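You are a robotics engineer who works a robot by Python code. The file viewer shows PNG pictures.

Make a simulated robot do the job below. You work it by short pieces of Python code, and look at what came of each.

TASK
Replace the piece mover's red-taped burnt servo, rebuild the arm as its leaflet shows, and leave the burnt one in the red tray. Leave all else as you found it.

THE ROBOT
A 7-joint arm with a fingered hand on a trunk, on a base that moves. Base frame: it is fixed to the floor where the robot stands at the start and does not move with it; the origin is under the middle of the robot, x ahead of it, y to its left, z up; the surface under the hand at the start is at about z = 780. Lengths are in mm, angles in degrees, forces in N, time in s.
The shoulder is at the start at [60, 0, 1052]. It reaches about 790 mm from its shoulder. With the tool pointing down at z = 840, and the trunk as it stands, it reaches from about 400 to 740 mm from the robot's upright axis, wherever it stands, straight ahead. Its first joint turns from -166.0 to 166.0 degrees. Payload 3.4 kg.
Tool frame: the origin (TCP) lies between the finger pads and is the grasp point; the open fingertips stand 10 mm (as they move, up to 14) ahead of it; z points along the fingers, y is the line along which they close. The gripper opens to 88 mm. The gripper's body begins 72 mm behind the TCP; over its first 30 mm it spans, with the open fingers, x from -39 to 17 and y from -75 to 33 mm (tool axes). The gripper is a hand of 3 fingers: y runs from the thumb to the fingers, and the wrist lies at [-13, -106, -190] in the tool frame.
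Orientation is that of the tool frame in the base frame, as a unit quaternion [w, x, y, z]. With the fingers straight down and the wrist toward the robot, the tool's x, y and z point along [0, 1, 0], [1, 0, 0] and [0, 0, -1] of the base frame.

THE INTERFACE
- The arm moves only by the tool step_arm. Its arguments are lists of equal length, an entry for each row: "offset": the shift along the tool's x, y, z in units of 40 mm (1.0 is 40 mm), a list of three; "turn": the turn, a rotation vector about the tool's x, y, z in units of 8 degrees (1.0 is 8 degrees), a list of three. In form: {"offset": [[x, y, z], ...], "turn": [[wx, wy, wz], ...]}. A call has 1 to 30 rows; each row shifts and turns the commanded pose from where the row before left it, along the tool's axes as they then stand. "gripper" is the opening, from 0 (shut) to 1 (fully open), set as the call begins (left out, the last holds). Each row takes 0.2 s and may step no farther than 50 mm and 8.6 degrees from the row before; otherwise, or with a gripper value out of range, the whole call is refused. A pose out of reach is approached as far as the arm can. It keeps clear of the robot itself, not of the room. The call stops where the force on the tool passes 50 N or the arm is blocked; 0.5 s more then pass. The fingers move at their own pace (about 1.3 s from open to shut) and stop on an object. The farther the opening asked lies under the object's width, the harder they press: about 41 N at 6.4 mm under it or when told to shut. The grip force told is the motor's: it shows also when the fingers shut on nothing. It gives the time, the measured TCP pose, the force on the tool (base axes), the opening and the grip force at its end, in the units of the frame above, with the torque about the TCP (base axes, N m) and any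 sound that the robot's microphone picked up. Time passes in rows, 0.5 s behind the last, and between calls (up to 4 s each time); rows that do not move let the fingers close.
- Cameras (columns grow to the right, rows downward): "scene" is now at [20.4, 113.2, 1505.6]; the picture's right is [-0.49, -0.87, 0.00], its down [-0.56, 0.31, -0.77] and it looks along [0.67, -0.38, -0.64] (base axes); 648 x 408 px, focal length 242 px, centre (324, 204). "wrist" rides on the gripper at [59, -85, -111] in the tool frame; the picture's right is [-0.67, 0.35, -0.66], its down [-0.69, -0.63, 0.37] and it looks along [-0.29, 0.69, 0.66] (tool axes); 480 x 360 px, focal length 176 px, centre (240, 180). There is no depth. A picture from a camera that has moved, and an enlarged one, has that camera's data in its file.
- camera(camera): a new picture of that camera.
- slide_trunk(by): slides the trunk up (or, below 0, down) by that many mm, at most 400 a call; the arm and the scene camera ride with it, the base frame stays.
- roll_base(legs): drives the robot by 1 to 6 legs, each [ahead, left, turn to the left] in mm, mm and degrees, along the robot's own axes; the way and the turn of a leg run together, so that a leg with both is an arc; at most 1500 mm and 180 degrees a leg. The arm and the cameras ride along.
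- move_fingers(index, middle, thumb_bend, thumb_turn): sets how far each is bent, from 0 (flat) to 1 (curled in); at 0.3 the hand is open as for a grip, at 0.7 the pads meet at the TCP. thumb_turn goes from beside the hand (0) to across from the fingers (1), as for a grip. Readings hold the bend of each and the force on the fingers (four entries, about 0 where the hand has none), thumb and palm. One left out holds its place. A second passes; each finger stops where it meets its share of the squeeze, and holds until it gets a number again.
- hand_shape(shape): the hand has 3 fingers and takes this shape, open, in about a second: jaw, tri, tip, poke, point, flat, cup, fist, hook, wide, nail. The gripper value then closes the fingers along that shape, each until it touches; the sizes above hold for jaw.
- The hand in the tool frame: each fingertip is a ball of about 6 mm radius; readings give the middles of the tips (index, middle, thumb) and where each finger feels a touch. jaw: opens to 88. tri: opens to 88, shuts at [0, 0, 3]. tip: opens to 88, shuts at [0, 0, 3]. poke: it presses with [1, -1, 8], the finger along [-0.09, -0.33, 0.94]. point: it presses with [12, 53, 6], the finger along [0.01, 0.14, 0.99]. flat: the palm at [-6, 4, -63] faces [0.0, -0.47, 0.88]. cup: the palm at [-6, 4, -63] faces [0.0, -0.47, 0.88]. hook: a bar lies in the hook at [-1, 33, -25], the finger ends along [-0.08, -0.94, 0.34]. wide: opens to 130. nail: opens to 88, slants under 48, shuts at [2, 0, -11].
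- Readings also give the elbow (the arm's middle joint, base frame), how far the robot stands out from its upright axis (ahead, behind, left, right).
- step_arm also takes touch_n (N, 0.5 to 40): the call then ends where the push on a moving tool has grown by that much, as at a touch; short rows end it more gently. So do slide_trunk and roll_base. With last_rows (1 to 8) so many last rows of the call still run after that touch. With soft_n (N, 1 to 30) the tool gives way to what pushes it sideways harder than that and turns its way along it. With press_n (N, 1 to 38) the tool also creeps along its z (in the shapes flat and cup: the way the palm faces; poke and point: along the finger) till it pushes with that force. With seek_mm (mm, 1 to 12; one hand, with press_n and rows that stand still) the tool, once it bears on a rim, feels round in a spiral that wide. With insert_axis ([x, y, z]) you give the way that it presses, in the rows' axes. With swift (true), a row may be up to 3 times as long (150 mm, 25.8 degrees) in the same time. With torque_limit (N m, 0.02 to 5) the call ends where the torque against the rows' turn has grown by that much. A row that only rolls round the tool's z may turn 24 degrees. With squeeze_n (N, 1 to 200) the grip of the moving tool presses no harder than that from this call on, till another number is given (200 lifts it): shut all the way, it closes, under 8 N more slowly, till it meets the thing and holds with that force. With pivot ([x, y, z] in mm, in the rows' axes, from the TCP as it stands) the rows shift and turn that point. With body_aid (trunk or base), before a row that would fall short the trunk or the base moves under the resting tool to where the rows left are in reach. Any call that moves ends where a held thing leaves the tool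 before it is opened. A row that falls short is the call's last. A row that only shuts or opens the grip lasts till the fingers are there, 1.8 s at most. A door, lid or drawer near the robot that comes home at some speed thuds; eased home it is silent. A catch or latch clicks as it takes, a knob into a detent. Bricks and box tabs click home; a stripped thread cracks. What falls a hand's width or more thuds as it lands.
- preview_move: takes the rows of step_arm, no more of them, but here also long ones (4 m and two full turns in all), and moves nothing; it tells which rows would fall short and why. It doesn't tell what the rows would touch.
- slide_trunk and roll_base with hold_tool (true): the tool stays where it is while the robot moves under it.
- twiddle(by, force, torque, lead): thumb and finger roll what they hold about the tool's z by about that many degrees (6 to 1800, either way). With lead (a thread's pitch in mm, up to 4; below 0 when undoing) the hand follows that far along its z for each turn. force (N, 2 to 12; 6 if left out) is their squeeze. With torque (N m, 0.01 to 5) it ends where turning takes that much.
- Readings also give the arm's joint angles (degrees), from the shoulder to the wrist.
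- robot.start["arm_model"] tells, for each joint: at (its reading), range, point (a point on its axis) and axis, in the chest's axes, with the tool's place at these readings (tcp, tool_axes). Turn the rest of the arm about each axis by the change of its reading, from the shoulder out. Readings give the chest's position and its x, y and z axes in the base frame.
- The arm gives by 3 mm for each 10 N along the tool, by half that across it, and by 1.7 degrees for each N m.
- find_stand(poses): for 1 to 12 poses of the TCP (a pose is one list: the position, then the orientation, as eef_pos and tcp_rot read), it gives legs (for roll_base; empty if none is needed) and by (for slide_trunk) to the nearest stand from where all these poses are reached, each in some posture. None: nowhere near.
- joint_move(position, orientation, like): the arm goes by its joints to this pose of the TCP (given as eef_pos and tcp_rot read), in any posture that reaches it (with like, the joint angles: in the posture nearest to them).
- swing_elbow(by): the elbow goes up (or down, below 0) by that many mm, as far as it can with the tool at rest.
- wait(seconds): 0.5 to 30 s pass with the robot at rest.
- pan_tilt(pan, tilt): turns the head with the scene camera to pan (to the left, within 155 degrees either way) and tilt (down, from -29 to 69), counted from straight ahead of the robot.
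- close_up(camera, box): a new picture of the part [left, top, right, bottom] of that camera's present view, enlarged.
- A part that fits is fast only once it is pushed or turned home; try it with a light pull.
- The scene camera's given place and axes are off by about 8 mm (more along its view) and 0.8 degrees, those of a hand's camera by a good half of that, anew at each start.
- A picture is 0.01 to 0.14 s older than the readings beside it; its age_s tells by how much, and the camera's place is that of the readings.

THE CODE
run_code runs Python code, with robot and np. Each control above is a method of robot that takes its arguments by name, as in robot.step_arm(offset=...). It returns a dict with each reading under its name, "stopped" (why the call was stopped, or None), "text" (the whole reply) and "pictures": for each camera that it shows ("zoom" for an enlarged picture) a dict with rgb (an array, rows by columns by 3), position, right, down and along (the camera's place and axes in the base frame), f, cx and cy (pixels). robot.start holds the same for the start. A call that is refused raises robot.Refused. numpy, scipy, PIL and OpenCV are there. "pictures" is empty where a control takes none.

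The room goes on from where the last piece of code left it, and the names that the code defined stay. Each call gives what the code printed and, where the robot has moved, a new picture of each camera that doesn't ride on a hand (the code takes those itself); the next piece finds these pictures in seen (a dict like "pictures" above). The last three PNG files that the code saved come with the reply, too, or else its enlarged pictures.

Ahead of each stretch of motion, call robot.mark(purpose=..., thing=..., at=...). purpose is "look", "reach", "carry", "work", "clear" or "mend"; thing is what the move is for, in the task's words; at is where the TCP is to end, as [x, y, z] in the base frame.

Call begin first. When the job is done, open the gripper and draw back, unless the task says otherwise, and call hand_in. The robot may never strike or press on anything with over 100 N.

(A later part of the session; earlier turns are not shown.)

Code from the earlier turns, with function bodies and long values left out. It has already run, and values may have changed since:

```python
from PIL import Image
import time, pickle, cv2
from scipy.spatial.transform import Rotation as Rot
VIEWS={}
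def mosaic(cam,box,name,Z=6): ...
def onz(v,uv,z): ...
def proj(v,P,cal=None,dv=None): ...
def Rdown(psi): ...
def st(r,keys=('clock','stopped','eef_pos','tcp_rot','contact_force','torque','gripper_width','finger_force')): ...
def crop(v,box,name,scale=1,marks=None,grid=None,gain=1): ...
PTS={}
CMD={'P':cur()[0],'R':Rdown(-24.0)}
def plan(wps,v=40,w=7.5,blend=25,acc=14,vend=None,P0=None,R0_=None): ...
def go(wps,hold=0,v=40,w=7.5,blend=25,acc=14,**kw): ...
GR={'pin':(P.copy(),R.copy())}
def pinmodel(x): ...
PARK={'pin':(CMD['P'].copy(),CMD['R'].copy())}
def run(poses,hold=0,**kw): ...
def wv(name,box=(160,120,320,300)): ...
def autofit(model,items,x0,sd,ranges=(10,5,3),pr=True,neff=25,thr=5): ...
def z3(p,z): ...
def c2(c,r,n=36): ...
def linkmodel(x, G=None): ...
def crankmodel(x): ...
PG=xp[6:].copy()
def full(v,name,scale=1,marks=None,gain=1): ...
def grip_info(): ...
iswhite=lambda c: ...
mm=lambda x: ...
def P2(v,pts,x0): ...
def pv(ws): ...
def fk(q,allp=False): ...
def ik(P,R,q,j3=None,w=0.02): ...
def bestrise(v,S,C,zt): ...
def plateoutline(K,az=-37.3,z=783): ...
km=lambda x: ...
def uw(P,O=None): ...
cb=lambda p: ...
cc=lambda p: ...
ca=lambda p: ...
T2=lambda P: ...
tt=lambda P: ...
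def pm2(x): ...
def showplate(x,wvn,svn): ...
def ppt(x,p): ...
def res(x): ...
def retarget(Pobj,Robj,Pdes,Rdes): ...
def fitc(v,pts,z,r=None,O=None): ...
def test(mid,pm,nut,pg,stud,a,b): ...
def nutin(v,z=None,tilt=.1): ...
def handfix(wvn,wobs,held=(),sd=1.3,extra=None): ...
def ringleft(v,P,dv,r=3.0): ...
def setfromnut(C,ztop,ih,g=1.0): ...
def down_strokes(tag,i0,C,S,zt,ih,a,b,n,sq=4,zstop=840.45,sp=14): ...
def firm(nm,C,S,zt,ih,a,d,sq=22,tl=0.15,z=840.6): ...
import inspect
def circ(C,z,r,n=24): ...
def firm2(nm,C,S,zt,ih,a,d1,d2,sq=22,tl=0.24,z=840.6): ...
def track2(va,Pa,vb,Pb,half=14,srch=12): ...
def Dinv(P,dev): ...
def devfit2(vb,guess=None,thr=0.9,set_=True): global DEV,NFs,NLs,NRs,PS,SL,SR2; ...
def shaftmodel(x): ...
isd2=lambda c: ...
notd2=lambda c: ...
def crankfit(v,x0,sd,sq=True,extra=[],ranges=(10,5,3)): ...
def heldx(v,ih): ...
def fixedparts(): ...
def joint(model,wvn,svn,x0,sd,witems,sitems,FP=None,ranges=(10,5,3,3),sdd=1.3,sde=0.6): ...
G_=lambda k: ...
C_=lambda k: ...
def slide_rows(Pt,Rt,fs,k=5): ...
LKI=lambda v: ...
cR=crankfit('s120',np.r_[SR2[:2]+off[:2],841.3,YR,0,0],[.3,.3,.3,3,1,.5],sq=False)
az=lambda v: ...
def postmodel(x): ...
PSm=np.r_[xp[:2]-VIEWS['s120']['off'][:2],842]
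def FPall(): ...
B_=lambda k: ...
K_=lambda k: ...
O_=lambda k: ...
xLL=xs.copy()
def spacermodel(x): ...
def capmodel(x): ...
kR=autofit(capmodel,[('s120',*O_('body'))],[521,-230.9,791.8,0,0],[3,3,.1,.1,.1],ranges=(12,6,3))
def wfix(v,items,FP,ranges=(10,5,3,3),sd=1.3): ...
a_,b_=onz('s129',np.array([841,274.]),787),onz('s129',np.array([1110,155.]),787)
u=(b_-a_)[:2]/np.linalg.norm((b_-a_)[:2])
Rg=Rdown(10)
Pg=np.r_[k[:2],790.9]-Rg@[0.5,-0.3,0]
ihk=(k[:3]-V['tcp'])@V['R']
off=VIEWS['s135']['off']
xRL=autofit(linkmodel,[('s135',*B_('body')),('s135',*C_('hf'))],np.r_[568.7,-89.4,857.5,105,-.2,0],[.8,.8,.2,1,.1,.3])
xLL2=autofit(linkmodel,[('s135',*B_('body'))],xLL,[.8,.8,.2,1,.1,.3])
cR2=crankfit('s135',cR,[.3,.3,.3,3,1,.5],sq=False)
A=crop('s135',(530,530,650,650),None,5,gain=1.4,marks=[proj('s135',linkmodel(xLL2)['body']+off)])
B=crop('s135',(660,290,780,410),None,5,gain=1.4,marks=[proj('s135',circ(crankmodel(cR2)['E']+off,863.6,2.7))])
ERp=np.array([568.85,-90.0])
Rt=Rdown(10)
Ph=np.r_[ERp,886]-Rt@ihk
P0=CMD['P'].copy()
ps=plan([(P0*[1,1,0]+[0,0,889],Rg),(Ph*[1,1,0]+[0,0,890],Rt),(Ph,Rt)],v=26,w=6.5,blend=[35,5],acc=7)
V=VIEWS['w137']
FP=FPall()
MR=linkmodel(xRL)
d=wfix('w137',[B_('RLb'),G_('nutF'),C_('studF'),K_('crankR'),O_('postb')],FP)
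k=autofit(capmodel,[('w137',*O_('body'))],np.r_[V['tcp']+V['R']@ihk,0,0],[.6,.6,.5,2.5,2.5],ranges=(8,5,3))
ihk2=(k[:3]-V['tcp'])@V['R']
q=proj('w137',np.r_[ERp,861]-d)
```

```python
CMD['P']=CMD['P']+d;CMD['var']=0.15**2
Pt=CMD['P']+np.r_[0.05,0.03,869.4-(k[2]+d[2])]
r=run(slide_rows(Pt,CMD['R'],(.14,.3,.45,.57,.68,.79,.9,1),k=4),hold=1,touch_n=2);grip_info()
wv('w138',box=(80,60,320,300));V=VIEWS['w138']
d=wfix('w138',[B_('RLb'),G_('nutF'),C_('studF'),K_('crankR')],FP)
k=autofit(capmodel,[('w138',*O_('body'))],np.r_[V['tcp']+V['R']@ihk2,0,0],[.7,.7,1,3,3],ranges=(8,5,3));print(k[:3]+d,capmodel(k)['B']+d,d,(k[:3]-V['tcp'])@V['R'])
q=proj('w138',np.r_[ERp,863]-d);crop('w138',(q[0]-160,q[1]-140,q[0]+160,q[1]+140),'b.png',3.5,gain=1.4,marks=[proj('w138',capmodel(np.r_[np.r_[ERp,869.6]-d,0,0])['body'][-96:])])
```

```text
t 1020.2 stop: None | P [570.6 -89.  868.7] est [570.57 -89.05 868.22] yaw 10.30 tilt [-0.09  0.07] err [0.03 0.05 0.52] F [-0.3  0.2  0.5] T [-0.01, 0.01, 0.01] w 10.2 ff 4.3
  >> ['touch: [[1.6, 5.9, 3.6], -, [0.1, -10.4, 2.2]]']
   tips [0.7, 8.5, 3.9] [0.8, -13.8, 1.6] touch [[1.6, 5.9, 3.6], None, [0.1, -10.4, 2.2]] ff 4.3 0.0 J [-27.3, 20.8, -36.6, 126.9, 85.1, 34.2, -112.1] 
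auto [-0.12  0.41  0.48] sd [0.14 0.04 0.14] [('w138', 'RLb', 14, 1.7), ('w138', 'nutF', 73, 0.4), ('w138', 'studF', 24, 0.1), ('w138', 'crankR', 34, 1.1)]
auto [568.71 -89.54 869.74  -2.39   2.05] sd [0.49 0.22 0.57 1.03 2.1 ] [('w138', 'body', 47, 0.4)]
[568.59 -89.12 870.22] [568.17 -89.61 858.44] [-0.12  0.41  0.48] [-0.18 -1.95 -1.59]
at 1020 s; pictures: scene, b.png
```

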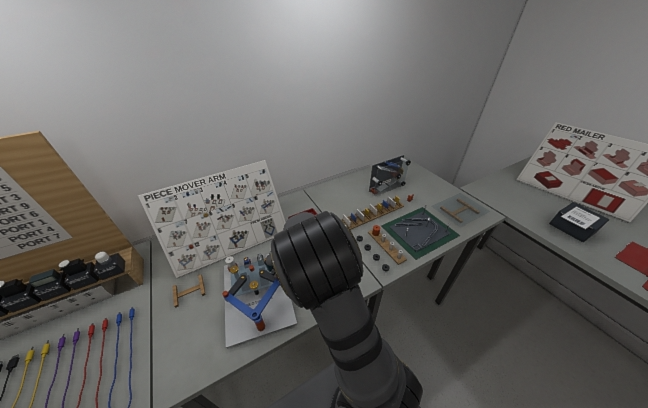

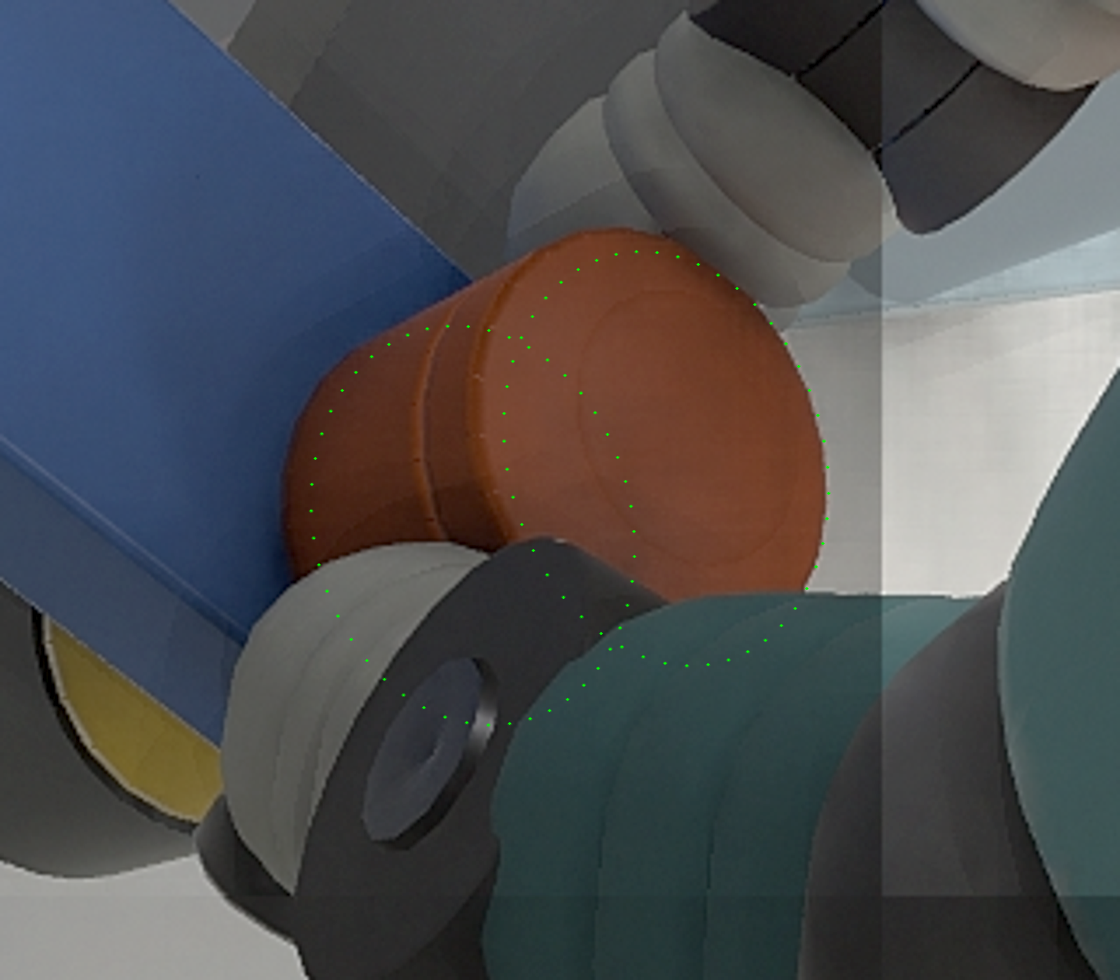

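```python
CMD['P']=CMD['P']+d*.7;CMD['var']=0.15**2
C=np.array([568.7,-89.7]);R0=CMD['R'];P0=CMD['P'].copy()
robot.mark(purpose='work',thing='right cap',at=[C[0],C[1],878])
r=run([],hold=1,gripper=0.28)
Pu=np.r_[C,883]
r=run([(P0+[0,0,4],R0),(P0*.4+Pu*.6+[0,0,1],R0),(Pu,R0)])
r=run([],hold=1,gripper=0,squeeze_n=12);grip_info()
r=run([(np.r_[C,z],R0) for z in np.arange(881,872.5,-.7)],touch_n=11);grip_info()
wv('w139',box=(80,60,320,300))
q=proj('w139',np.r_[ERp,868]);crop('w139',(q[0]-160,q[1]-140,q[0]+160,q[1]+140),'b.png',3.5,gain=1.4)
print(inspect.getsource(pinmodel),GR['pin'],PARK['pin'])
```

```text
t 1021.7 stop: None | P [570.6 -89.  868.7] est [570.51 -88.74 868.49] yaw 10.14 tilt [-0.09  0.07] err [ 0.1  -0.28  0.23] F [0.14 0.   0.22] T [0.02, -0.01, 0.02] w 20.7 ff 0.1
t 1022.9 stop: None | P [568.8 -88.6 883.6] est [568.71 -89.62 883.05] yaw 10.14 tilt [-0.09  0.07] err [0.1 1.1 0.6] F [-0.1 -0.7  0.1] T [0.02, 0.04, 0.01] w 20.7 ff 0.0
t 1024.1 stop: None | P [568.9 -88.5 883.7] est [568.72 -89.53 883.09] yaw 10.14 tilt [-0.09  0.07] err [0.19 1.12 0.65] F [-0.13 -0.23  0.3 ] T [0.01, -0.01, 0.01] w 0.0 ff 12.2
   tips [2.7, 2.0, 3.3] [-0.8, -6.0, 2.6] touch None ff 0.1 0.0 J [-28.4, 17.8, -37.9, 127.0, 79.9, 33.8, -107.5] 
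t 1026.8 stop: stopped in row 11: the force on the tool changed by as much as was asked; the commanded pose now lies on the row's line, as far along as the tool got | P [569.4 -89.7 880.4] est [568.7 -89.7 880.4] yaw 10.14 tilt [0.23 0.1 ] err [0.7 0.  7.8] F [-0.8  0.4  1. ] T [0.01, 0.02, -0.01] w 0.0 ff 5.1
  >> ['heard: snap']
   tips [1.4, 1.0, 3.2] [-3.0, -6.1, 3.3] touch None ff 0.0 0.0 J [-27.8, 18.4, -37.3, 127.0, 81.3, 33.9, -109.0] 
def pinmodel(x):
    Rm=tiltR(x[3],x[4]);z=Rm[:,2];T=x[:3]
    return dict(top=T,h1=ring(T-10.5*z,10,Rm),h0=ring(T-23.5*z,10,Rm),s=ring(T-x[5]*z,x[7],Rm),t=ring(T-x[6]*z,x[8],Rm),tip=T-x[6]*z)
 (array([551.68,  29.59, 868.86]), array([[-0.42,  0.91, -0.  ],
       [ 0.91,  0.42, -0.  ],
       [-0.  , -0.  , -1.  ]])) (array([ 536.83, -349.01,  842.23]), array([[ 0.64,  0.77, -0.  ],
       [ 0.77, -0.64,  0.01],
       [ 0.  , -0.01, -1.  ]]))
at 1027 s; pictures: scene, b.png
```

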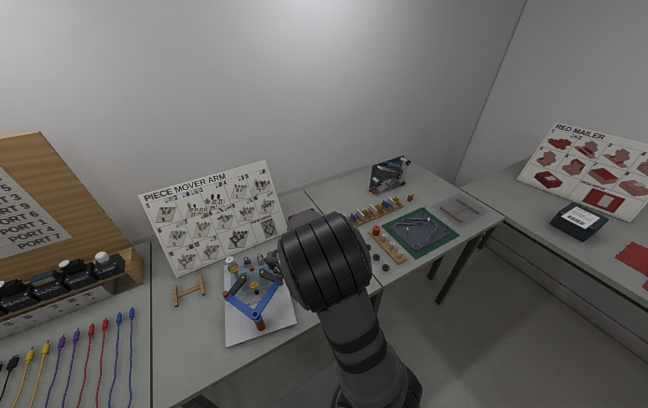

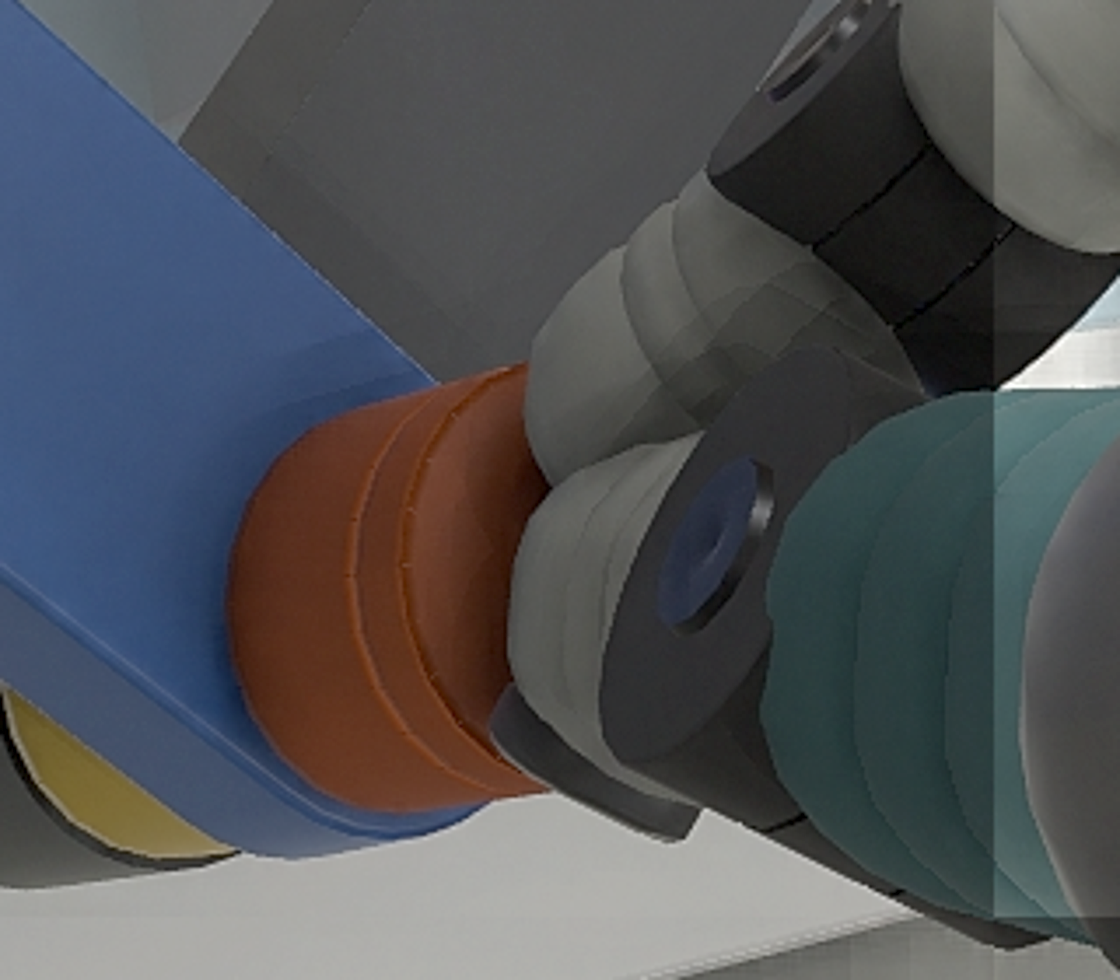

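```python
print([(k,round(v['state']['clock']),v['tcp'].round(0),v['rgb'].shape[:2]) for k,v in VIEWS.items() if 'state' in v and v['state']['clock']<32])
def pinm(x):
    Rm=Rot.from_rotvec(np.radians([x[3],x[4],0])).as_matrix();f=lambda p:x[:3]+p@Rm.T
    G=x[5:] if len(x)>5 else PG  # head r, head top, head bottom, shaft r, shaft end, tip r, tip end
    return dict(head=f(np.vstack([z3(c2([0,0],G[0],48),z) for z in np.linspace(-G[1]-.6,-G[2]+.6,6)]+[z3(c2([0,0],G[0]-.6,48),-G[1]),z3(c2([0,0],G[0]-.6,48),-G[2])])),
      shaft=f(np.vstack([z3(c2([0,0],G[3],48),z) for z in np.linspace(-G[2]-6,-G[4],16)]+[z3(c2([0,0],G[5],48),-G[6])])),T=x[:3],tip=f(np.array([0,0,-G[6]])))
PG=np.array([10,10.2,23.8,6,68,4.8,71])
xp=autofit(pinm,[('s129',*K_('head'))],[534.3,-350.1,855,0,0],[2,2,2,2,2],ranges=(12,6,3))
M=pinm(xp);q=proj('s129',xp[:3])
A=crop('s129',(q[0]-60,q[1]-20,q[0]+60,q[1]+110),None,5,marks=[proj('s129',M['head'][-96:]),(proj('s129',M['shaft'][::7]),(255,0,0)),(q,(255,255,0))],gain=1.3)
Image.fromarray(A).save('a.png')
ks=[k for k,v in VIEWS.items() if 'state' in v and 5<v['state']['clock']<20 and v['cam']=='wrist']
Image.fromarray(np.hstack([cv2.resize(VIEWS[k]['rgb'],(int(600*VIEWS[k]['rgb'].shape[1]/VIEWS[k]['rgb'].shape[0]),600),interpolation=cv2.INTER_AREA) for k in ks[:3]])).save('b.png');print(ks)
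```

```text
[('s0', 0, array([426.,   9., 942.]), (816, 1296)), ('w0', 0, array([426.,   9., 942.]), (1800, 1440)), ('s1', 2, array([534., -97., 943.]), (1224, 1944)), ('w1', 2, array([534., -97., 942.]), (1800, 1920)), ('w2', 5, array([546.,  34., 918.]), (2160, 1920)), ('s2', 5, array([546.,  33., 917.]), (1224, 1296)), ('w3', 6, array([551.,  29., 870.]), (1080, 960)), ('w4', 8, array([552.,  30., 869.]), (1080, 960)), ('w5', 11, array([553.,  30., 927.]), (1080, 960)), ('s5', 11, array([553.,  30., 927.]), (408, 648)), ('w6', 14, array([ 540., -350.,  871.]), (1800, 1440)), ('s6', 14, array([ 540., -349.,  872.]), (408, 648)), ('s6b', 14, array([ 540., -349.,  872.]), (816, 1296)), ('w7', 17, array([ 537., -349.,  842.]), (1080, 960)), ('w8', 22, array([583., -92., 892.]), (1440, 1440)), ('w9', 25, array([582., -91., 868.]), (1080, 960)), ('w10', 27, array([582., -91., 881.]), (1080, 960)), ('w10b', 27, array([582., -91., 881.]), (1440, 1920)), ('s10', 27, array([582., -91., 882.]), (816, 1296)), ('s11', 31, array([ 566., -159.,  850.]), (816, 1296)), ('s11b', 31, array([ 566., -159.,  850.]), (1632, 1944)), ('w11', 31, array([ 565., -160.,  849.]), (2160, 2880))]
auto [ 533.63 -350.55  855.25   -0.28   -0.24] sd [0.82 1.14 1.49 1.73 1.46] [('s129', 'head', 80, 0.2)]
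['w3', 'w4', 'w5', 'w6', 'w7']
at 1027 s; pictures: a.png, b.png
```

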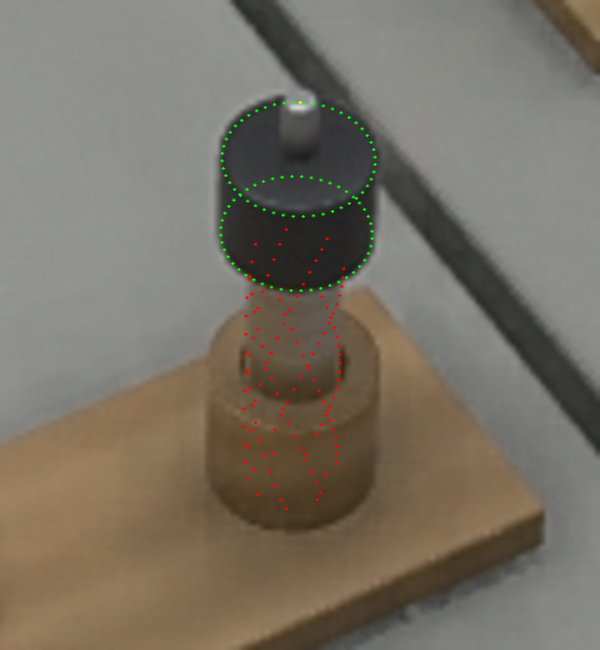

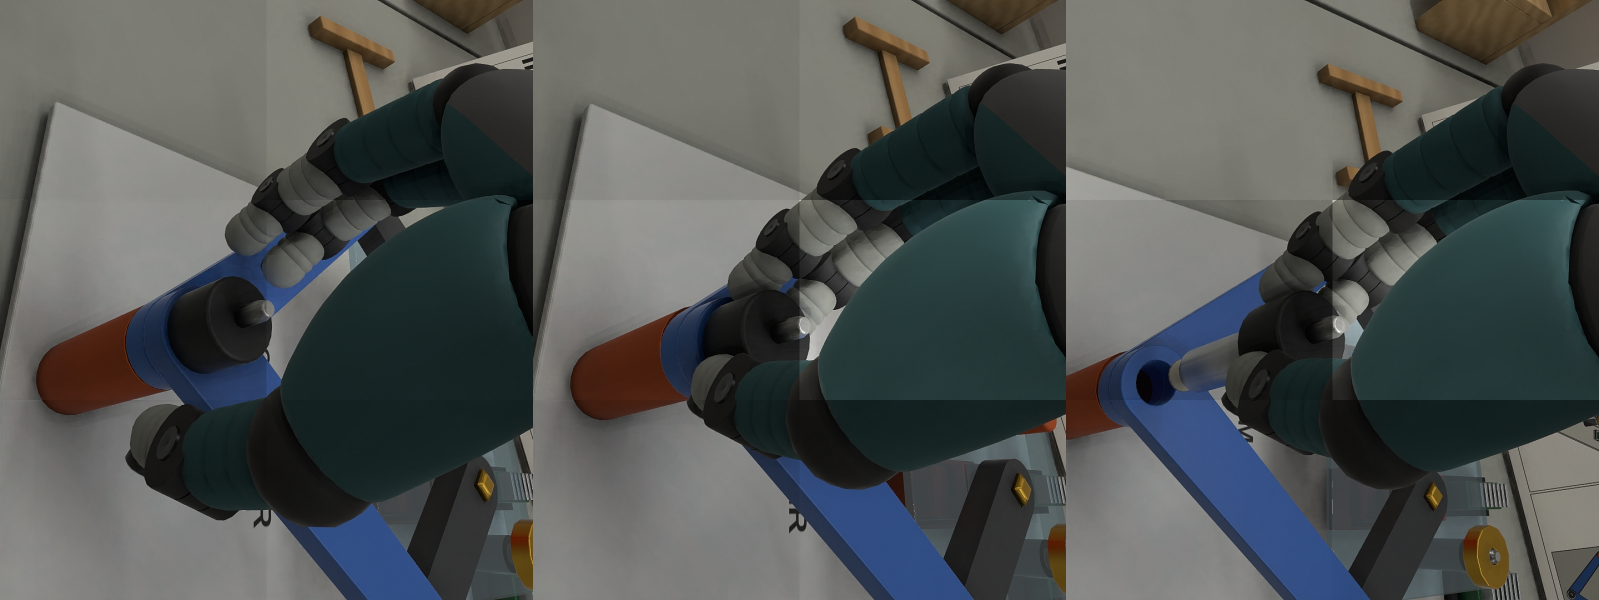

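```python
Rg=Rdown(-40);xp=np.array([533.9,-350.4,855.0,0,0]);Ph=np.r_[xp[:2],882]-Rg@[-1.5,-1.2,0];P0=CMD['P'].copy()
ps=plan([(P0+[0,0,20],None),(Ph*[1,1,0]+[0,0,900],Rg),(Ph,Rg)],v=38,w=7.5,blend=[10,18],acc=10)
print(len(ps),pv(ps));assert 'every' in pv(ps)
robot.mark(purpose='reach',thing='centre pin',at=(Ph-[0,0,40]).tolist())
r=run(ps);r=st(robot.hand_shape(shape='jaw'))
r=go([(Ph-[0,0,20],Rg)],v=6,acc=3,gripper=0.44,hold=1);grip_info()
wv('w140');mosaic('scene',[160,220,376,356],'s140')
xp=autofit(pinm,[('w140',*K_('head'))],xp,[2,2,.4,1,1],ranges=(16,10,5,3));M=pinm(xp)
full('w140','a.png',1,marks=[proj('w140',M['head'][-96:]),(proj('w140',M['shaft'][::7]),(255,0,0))],gain=1.3);full('s140','b.png')
```

```text
12 every row is in reach
t 1029.8 stop: None | P [ 536.5 -350.4  882. ] est [ 536.33 -350.31  882.  ] yaw -40.10 tilt [0. 0.] err [ 0.72 -0.38  0.  ] F [ 0.9 -0.5  0.7] T [0.02, -0.01, -0.01] w 0.0 ff 11.9
{'clock': 1030.8, 'stopped': None, 'eef_pos': [536.6, -350.2, 881.9], 'tcp_rot': [0.0, 0.906, 0.422, 0.0], 'contact_force': [-0.2, 0.7, -0.8], 'torque': [-0.03, -0.01, 0.03], 'gripper_width': 79.9, 'finger_force': 0.1}
t 1032.5 stop: None | P [ 536.2 -349.2  861.2] est [ 535.97 -349.66  861.65] yaw -40.05 tilt [0. 0.] err [ 0.42  0.82 -0.8 ] F [-0.2 -0.6 -0.7] T [-0.02, 0.02, 0.01] w 39.2 ff 0.1
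   tips [5.0, 25.5, 2.8] [-0.3, -26.6, 3.6] touch None ff 0.0 0.0 J [-6.5, 44.0, -45.1, 100.6, 86.6, 30.9, -76.7] 
auto [ 533.84 -350.01  855.06    0.01    0.07] sd [0.17 0.36 0.36 0.91 0.54] [('w140', 'head', 38, 0.2)]
at 1032 s; pictures: scene, a.png, b.png
```

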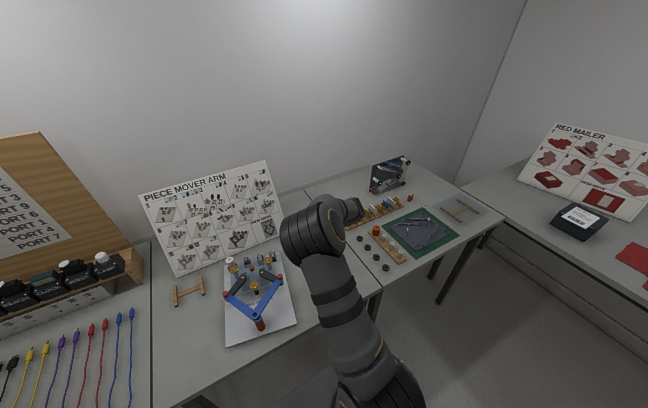

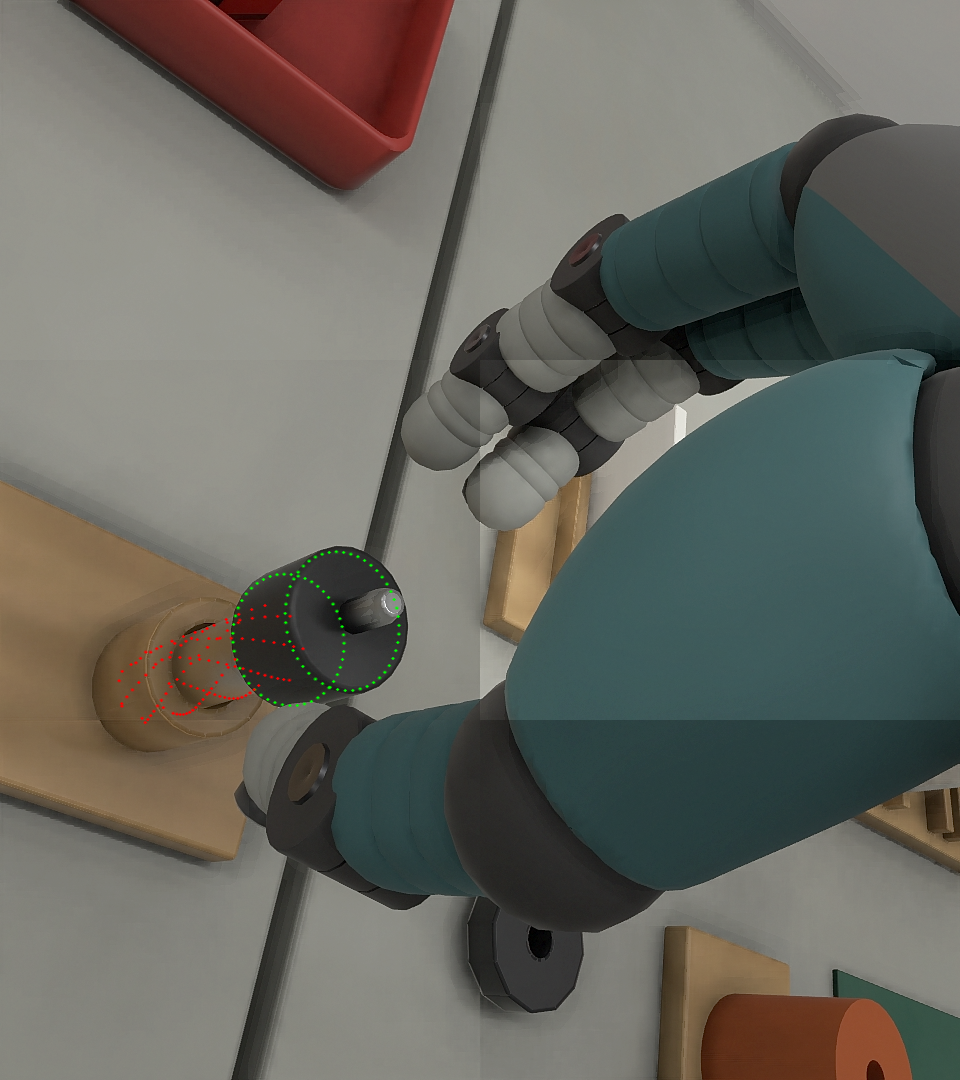

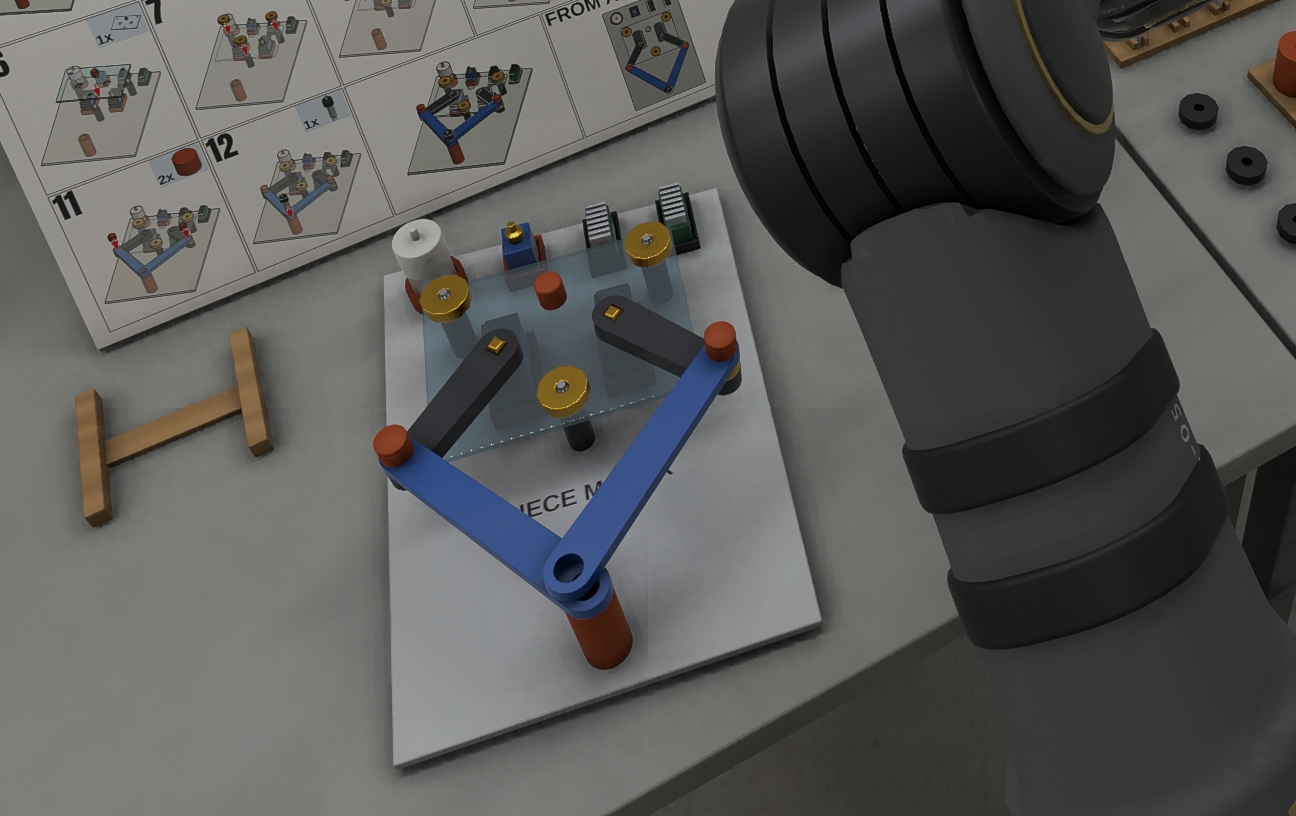

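```python
devfit2('s140',set_=False)
xRL=autofit(linkmodel,[('s140',*B_('body')),('s140',*C_('hf'))],np.r_[568.7,-89.6,857.5,101.5,-.2,0],[.8,.8,.3,2,.3,.3],ranges=(14,8,5,3));print(linkmodel(xRL)['F'])
xLL2=autofit(linkmodel,[('s140',*B_('body')),('s140',*C_('hf'))],xLL2,[.8,.8,.2,1,.1,.3],ranges=(5,3));print(linkmodel(xLL2)['F'])
crop('s140',(520,520,650,650),'b.png',7,gain=1.4,marks=[proj('s140',np.vstack([linkmodel(xLL2)['body'],linkmodel(xLL2)['hf']])),(proj('s140',np.vstack([linkmodel(xRL)['body'],linkmodel(xRL)['hf']])),(255,0,0))])
Pg=np.r_[xp[:2],842.3]-Rg@[-1.5,-1.2,0]
r=go([(Pg,Rg)],v=9,acc=5,touch_n=3)
r=run([],hold=2,gripper=0,squeeze_n=14);grip_info()
wv('w141');xp=autofit(pinm,[('w141',*K_('head'))],xp,[2,2,.4,1.5,1.5],ranges=(12,8,5,3));M=pinm(xp);V=VIEWS['w141'];ihp=(xp[:3]-V['tcp'])@V['R'];print(ihp)
crop('w141',(100,400,600,850),'a.png',2,marks=[proj('w141',M['head'][-96:]),(proj('w141',M['shaft'][::7]),(255,0,0))],gain=1.3)
```

```text
dev [-13.08   5.45   1.41] fixed off [0. 0. 0.] 0 {'bFL': 0.09, 'bFR': 0.11, 'motor': 0.38, 'studF': 0.06, 'knob': 1.03, 'blue': 0.09, 'bBR': 0.17}
auto [567.82 -90.68 857.48 101.02  -0.33  -0.09] sd [0.2  0.2  0.29 0.15 0.28 0.29] [('s140', 'body', 118, 0.2), ('s140', 'hf', 36, 0.1)]
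[543.99  31.62 858.19]
auto [ 660.32   40.53  849.27 -175.68   -0.25   -0.07] sd [0.16 0.12 0.2  0.07 0.1  0.29] [('s140', 'body', 131, 0.1), ('s140', 'hf', 26, 0.3)]
[536.07  31.14 849.81]
t 1033.8 stop: None | P [ 535.  -349.   844.1] est [ 535.54 -349.47  842.75] yaw -40.05 tilt [0. 0.] err [-0.72  0.63  1.8 ] F [-0.4  0.2  1.1] T [0.0, 0.0, 0.02] w 39.3 ff 0.0
t 1035.7 stop: None | P [ 534.8 -348.9  843.8] est [ 535.39 -349.36  842.96] yaw -40.05 tilt [0. 0.] err [-0.74  0.57  1.05] F [ 0.14 -0.08  0.23] T [-0.01, 0.0, -0.03] w 12.5 ff 10.0
  >> ['touch: [[4.2, 7.0, 3.0], [-7.5, 8.0, 3.1], [-0.7, -10.0, 2.2]]']
   tips [6.1, 9.9, 3.2] [-0.1, -13.4, 2.2] touch [[4.2, 7.0, 3.0], [-7.5, 8.0, 3.1], [-0.7, -10.0, 2.2]] ff 6.1 0.0 J [-4.8, 45.9, -42.7, 100.7, 91.0, 29.7, -81.1] 
auto [ 533.87 -351.36  855.11   -0.29    0.07] sd [0.5  0.49 0.4  1.42 1.26] [('w141', 'head', 13, 0.2)]
[ -2.61   0.14 -11.99]
at 1036 s; pictures: scene, b.png, a.png
```

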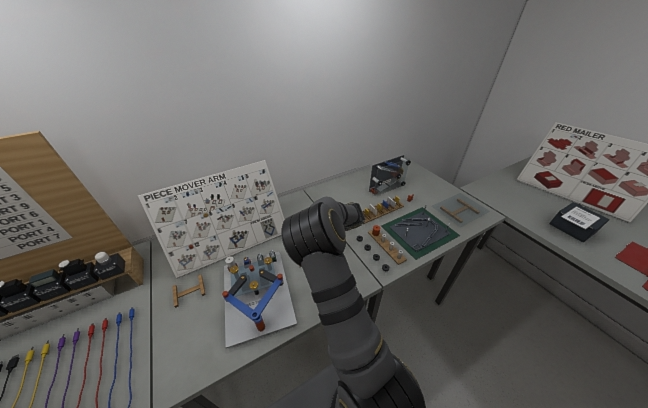

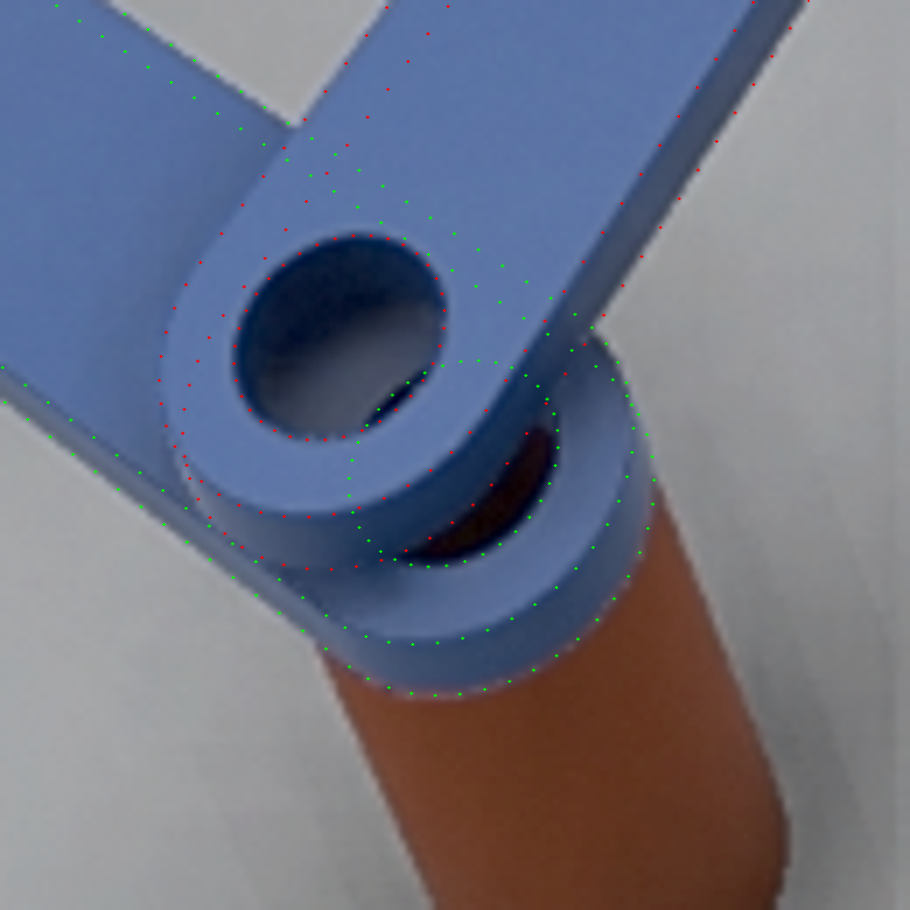

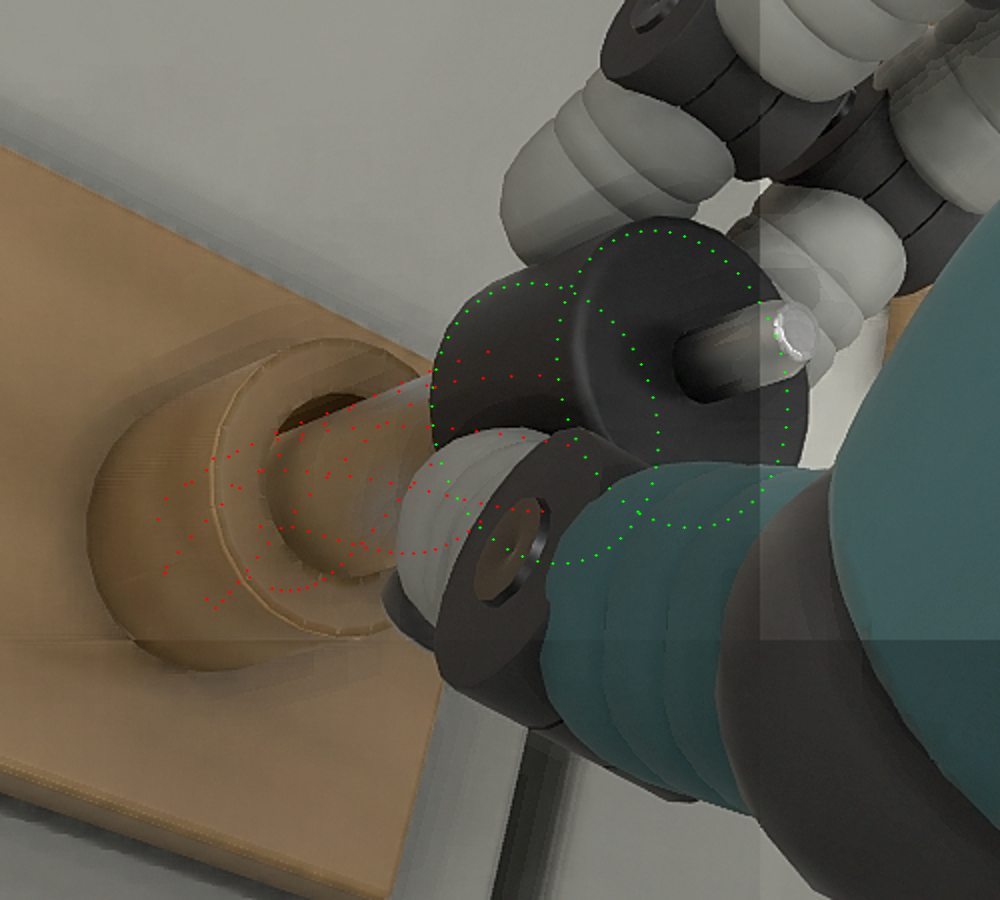

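```python
FU=linkmodel(xRL)['F'];FLw=linkmodel(xLL2)['F']
Rt=Rdown(-40);Ph=np.r_[FU[:2],940]-Rt@np.array([-2,-.7,-12.2]);P0=CMD['P'].copy()
ps=plan([(P0*[1,1,0]+[0,0,945],Rg),(Ph*[1,1,0]+[0,0,944],Rt),(Ph,Rt)],v=32,w=6.5,blend=[45,14],acc=6)
print(len(ps),pv(ps),[p[0].round(0) for p in ps[:7]]);assert 'every' in pv(ps)
robot.mark(purpose='carry',thing='centre pin',at=[PSm[0]+2,PSm[1]+1,870])
r=run(ps,hold=1);grip_info()
wv('w142',box=(120,120,360,300));mosaic('scene',[160,220,376,356],'s142');V=VIEWS['w142']
x0=np.r_[V['tcp']+V['R']@[-2,-.7,-12.2],0,0];M=pinm(x0)
crop('w142',(250,400,850,850),'a.png',2,marks=[proj('w142',M['head'][-96:]),(proj('w142',M['shaft'][-96:]),(255,0,0)),(proj('w142',linkmodel(xRL)['hf']),(255,255,0))],gain=1.3)
crop('s142',(440,400,680,660),'b.png',4,marks=[proj('s142',M['head'][-96:]),(proj('s142',M['shaft'][-96:]),(255,0,0))],gain=1.3)
```

```text
21 every row is in reach [array([ 535., -349.,  847.]), array([ 535., -349.,  856.]), array([ 535., -349.,  871.]), array([ 535., -349.,  893.]), array([ 536., -347.,  918.]), array([ 536., -335.,  937.]), array([ 536., -311.,  945.])]
t 1041.2 stop: None | P [546.2  34.1 927.4] est [546.15  33.93 927.45] yaw -39.95 tilt [-0.2   0.16] err [ 0.39  1.4  -0.4 ] F [ 0.2 -0.1  0.3] T [-0.01, 0.01, 0.0] w 11.9 ff 13.7
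  >> ['touch: [[3.0, 7.3, 3.0], [-7.1, 7.9, 3.1], [0.5, -10.6, 2.2]]']
   tips [5.5, 8.9, 3.5] [1.4, -13.8, 1.3] touch [[3.0, 7.3, 3.0], [-7.1, 7.9, 3.1], [0.5, -10.6, 2.2]] ff 9.0 0.0 J [-49.0, -2.9, -14.9, 137.6, -57.9, 33.7, 96.5]
at 1041 s; pictures: scene, a.png, b.png
```

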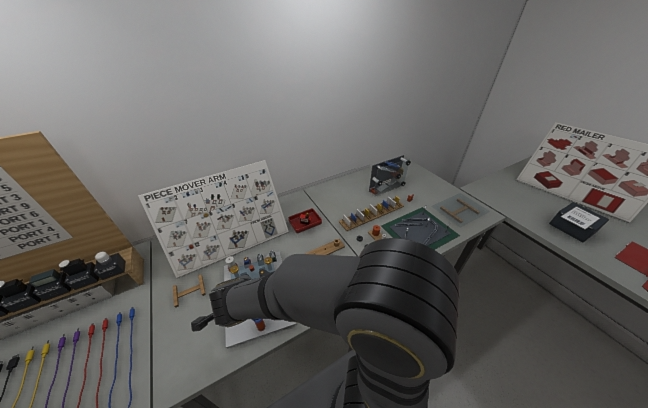

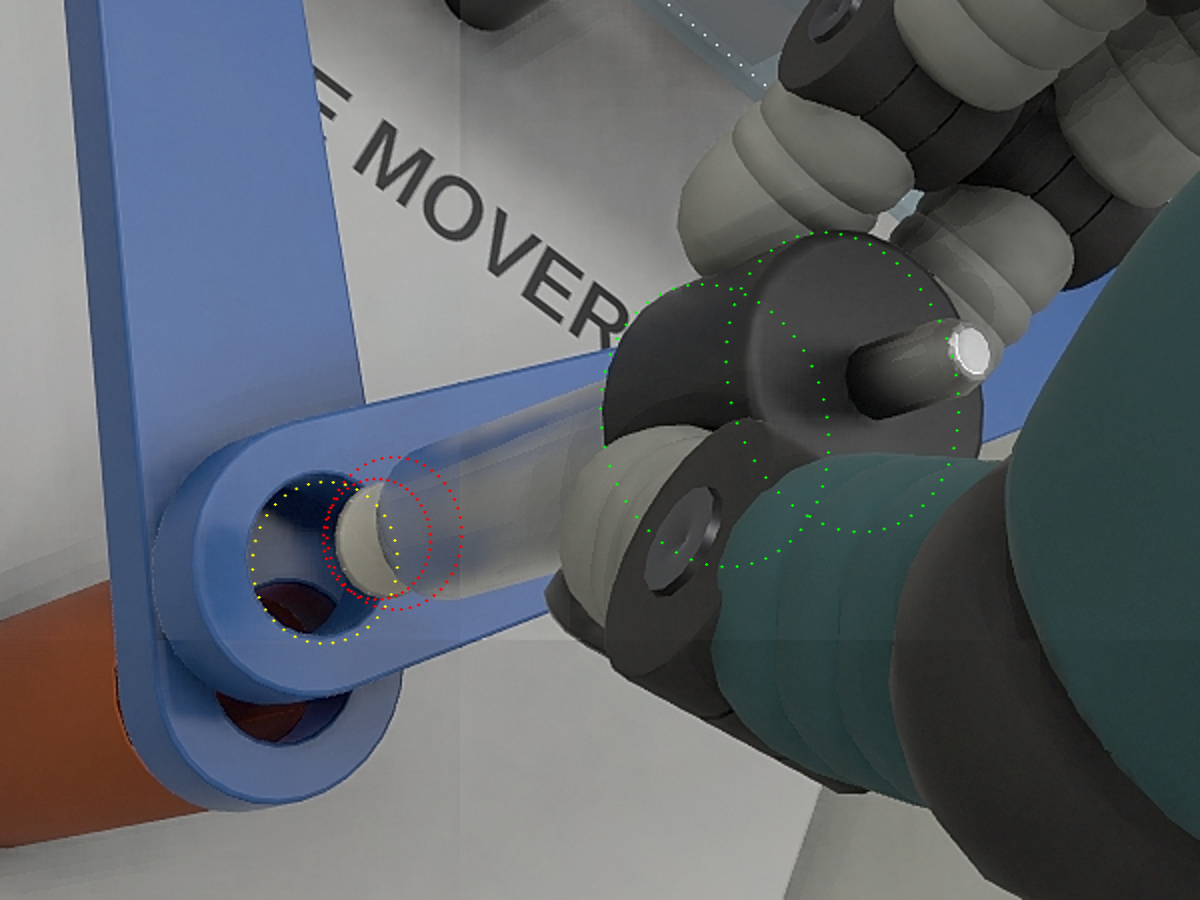

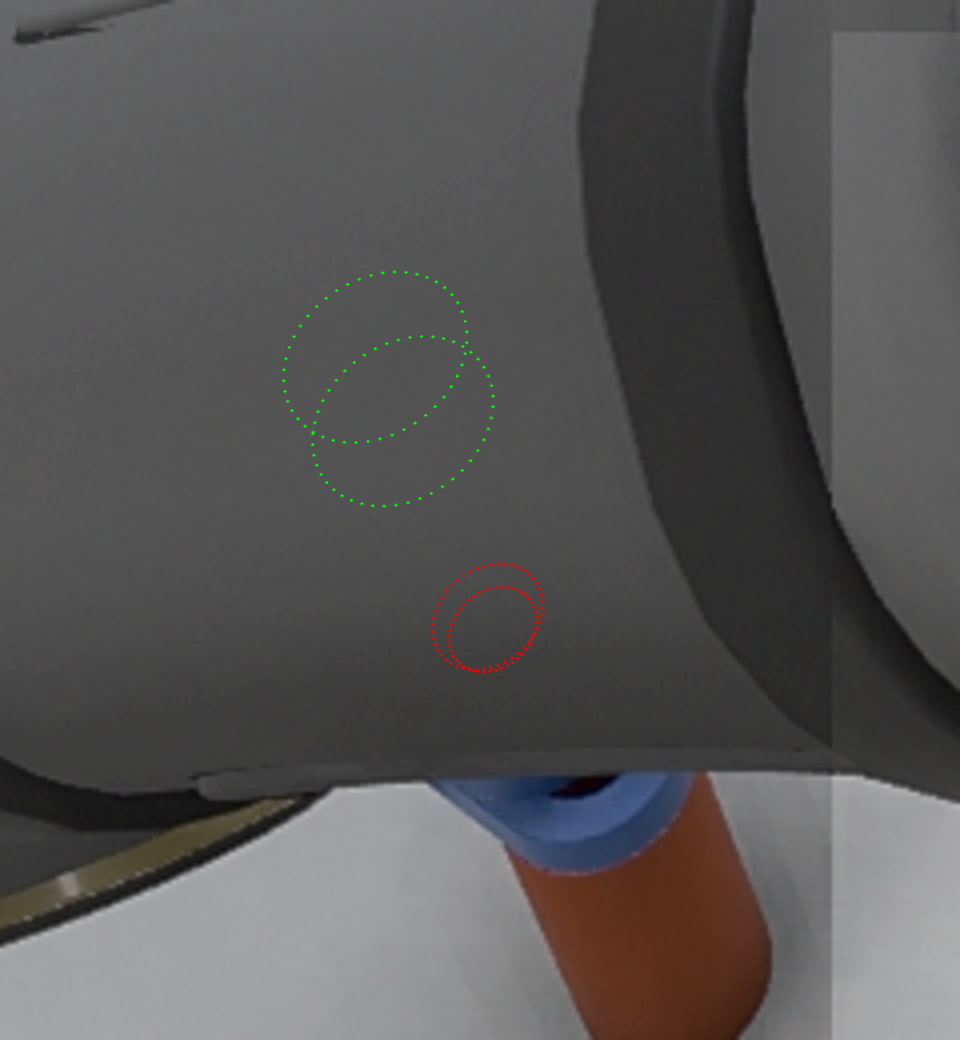

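```python
ims=[]
for w,s in (('w5','s5'),('w6','s6')):
    V=VIEWS[w];x0=np.r_[V['tcp']+V['R']@[-2,-.7,-12.8],0,0] if 'R' in V else np.r_[V['tcp']+[0,0,12.8],0,0]
    M=pinm(x0);c=x0[:3]-[0,0,38]
    q=proj(w,c);ims.append(cv2.resize(crop(w,(q[0]-200,q[1]-200,q[0]+200,q[1]+200),None,1.5,marks=[proj(w,M['head'][-96:]),(proj(w,M['shaft'][-96:]),(255,0,0))],gain=1.4),(600,600)))
    q=proj(s,c);ims.append(cv2.resize(crop(s,(q[0]-75,q[1]-75,q[0]+75,q[1]+75),None,4,marks=[proj(s,M['head'][-96:]),(proj(s,M['shaft'][-96:]),(255,0,0))],gain=1.4),(600,600)))
    print(x0)
Image.fromarray(np.vstack([np.hstack(ims[:2]),np.hstack(ims[2:])])).save('a.png');print(PTS['pinTip5'],PTS['pinTop5'])
```

```text
[553.07  28.1  939.67   0.     0.  ]
[ 538.67 -350.7   883.91    0.      0.  ]
[553.29  26.77 867.15] [550.2   27.48 941.6 ]
at 1041 s; pictures: a.png
```

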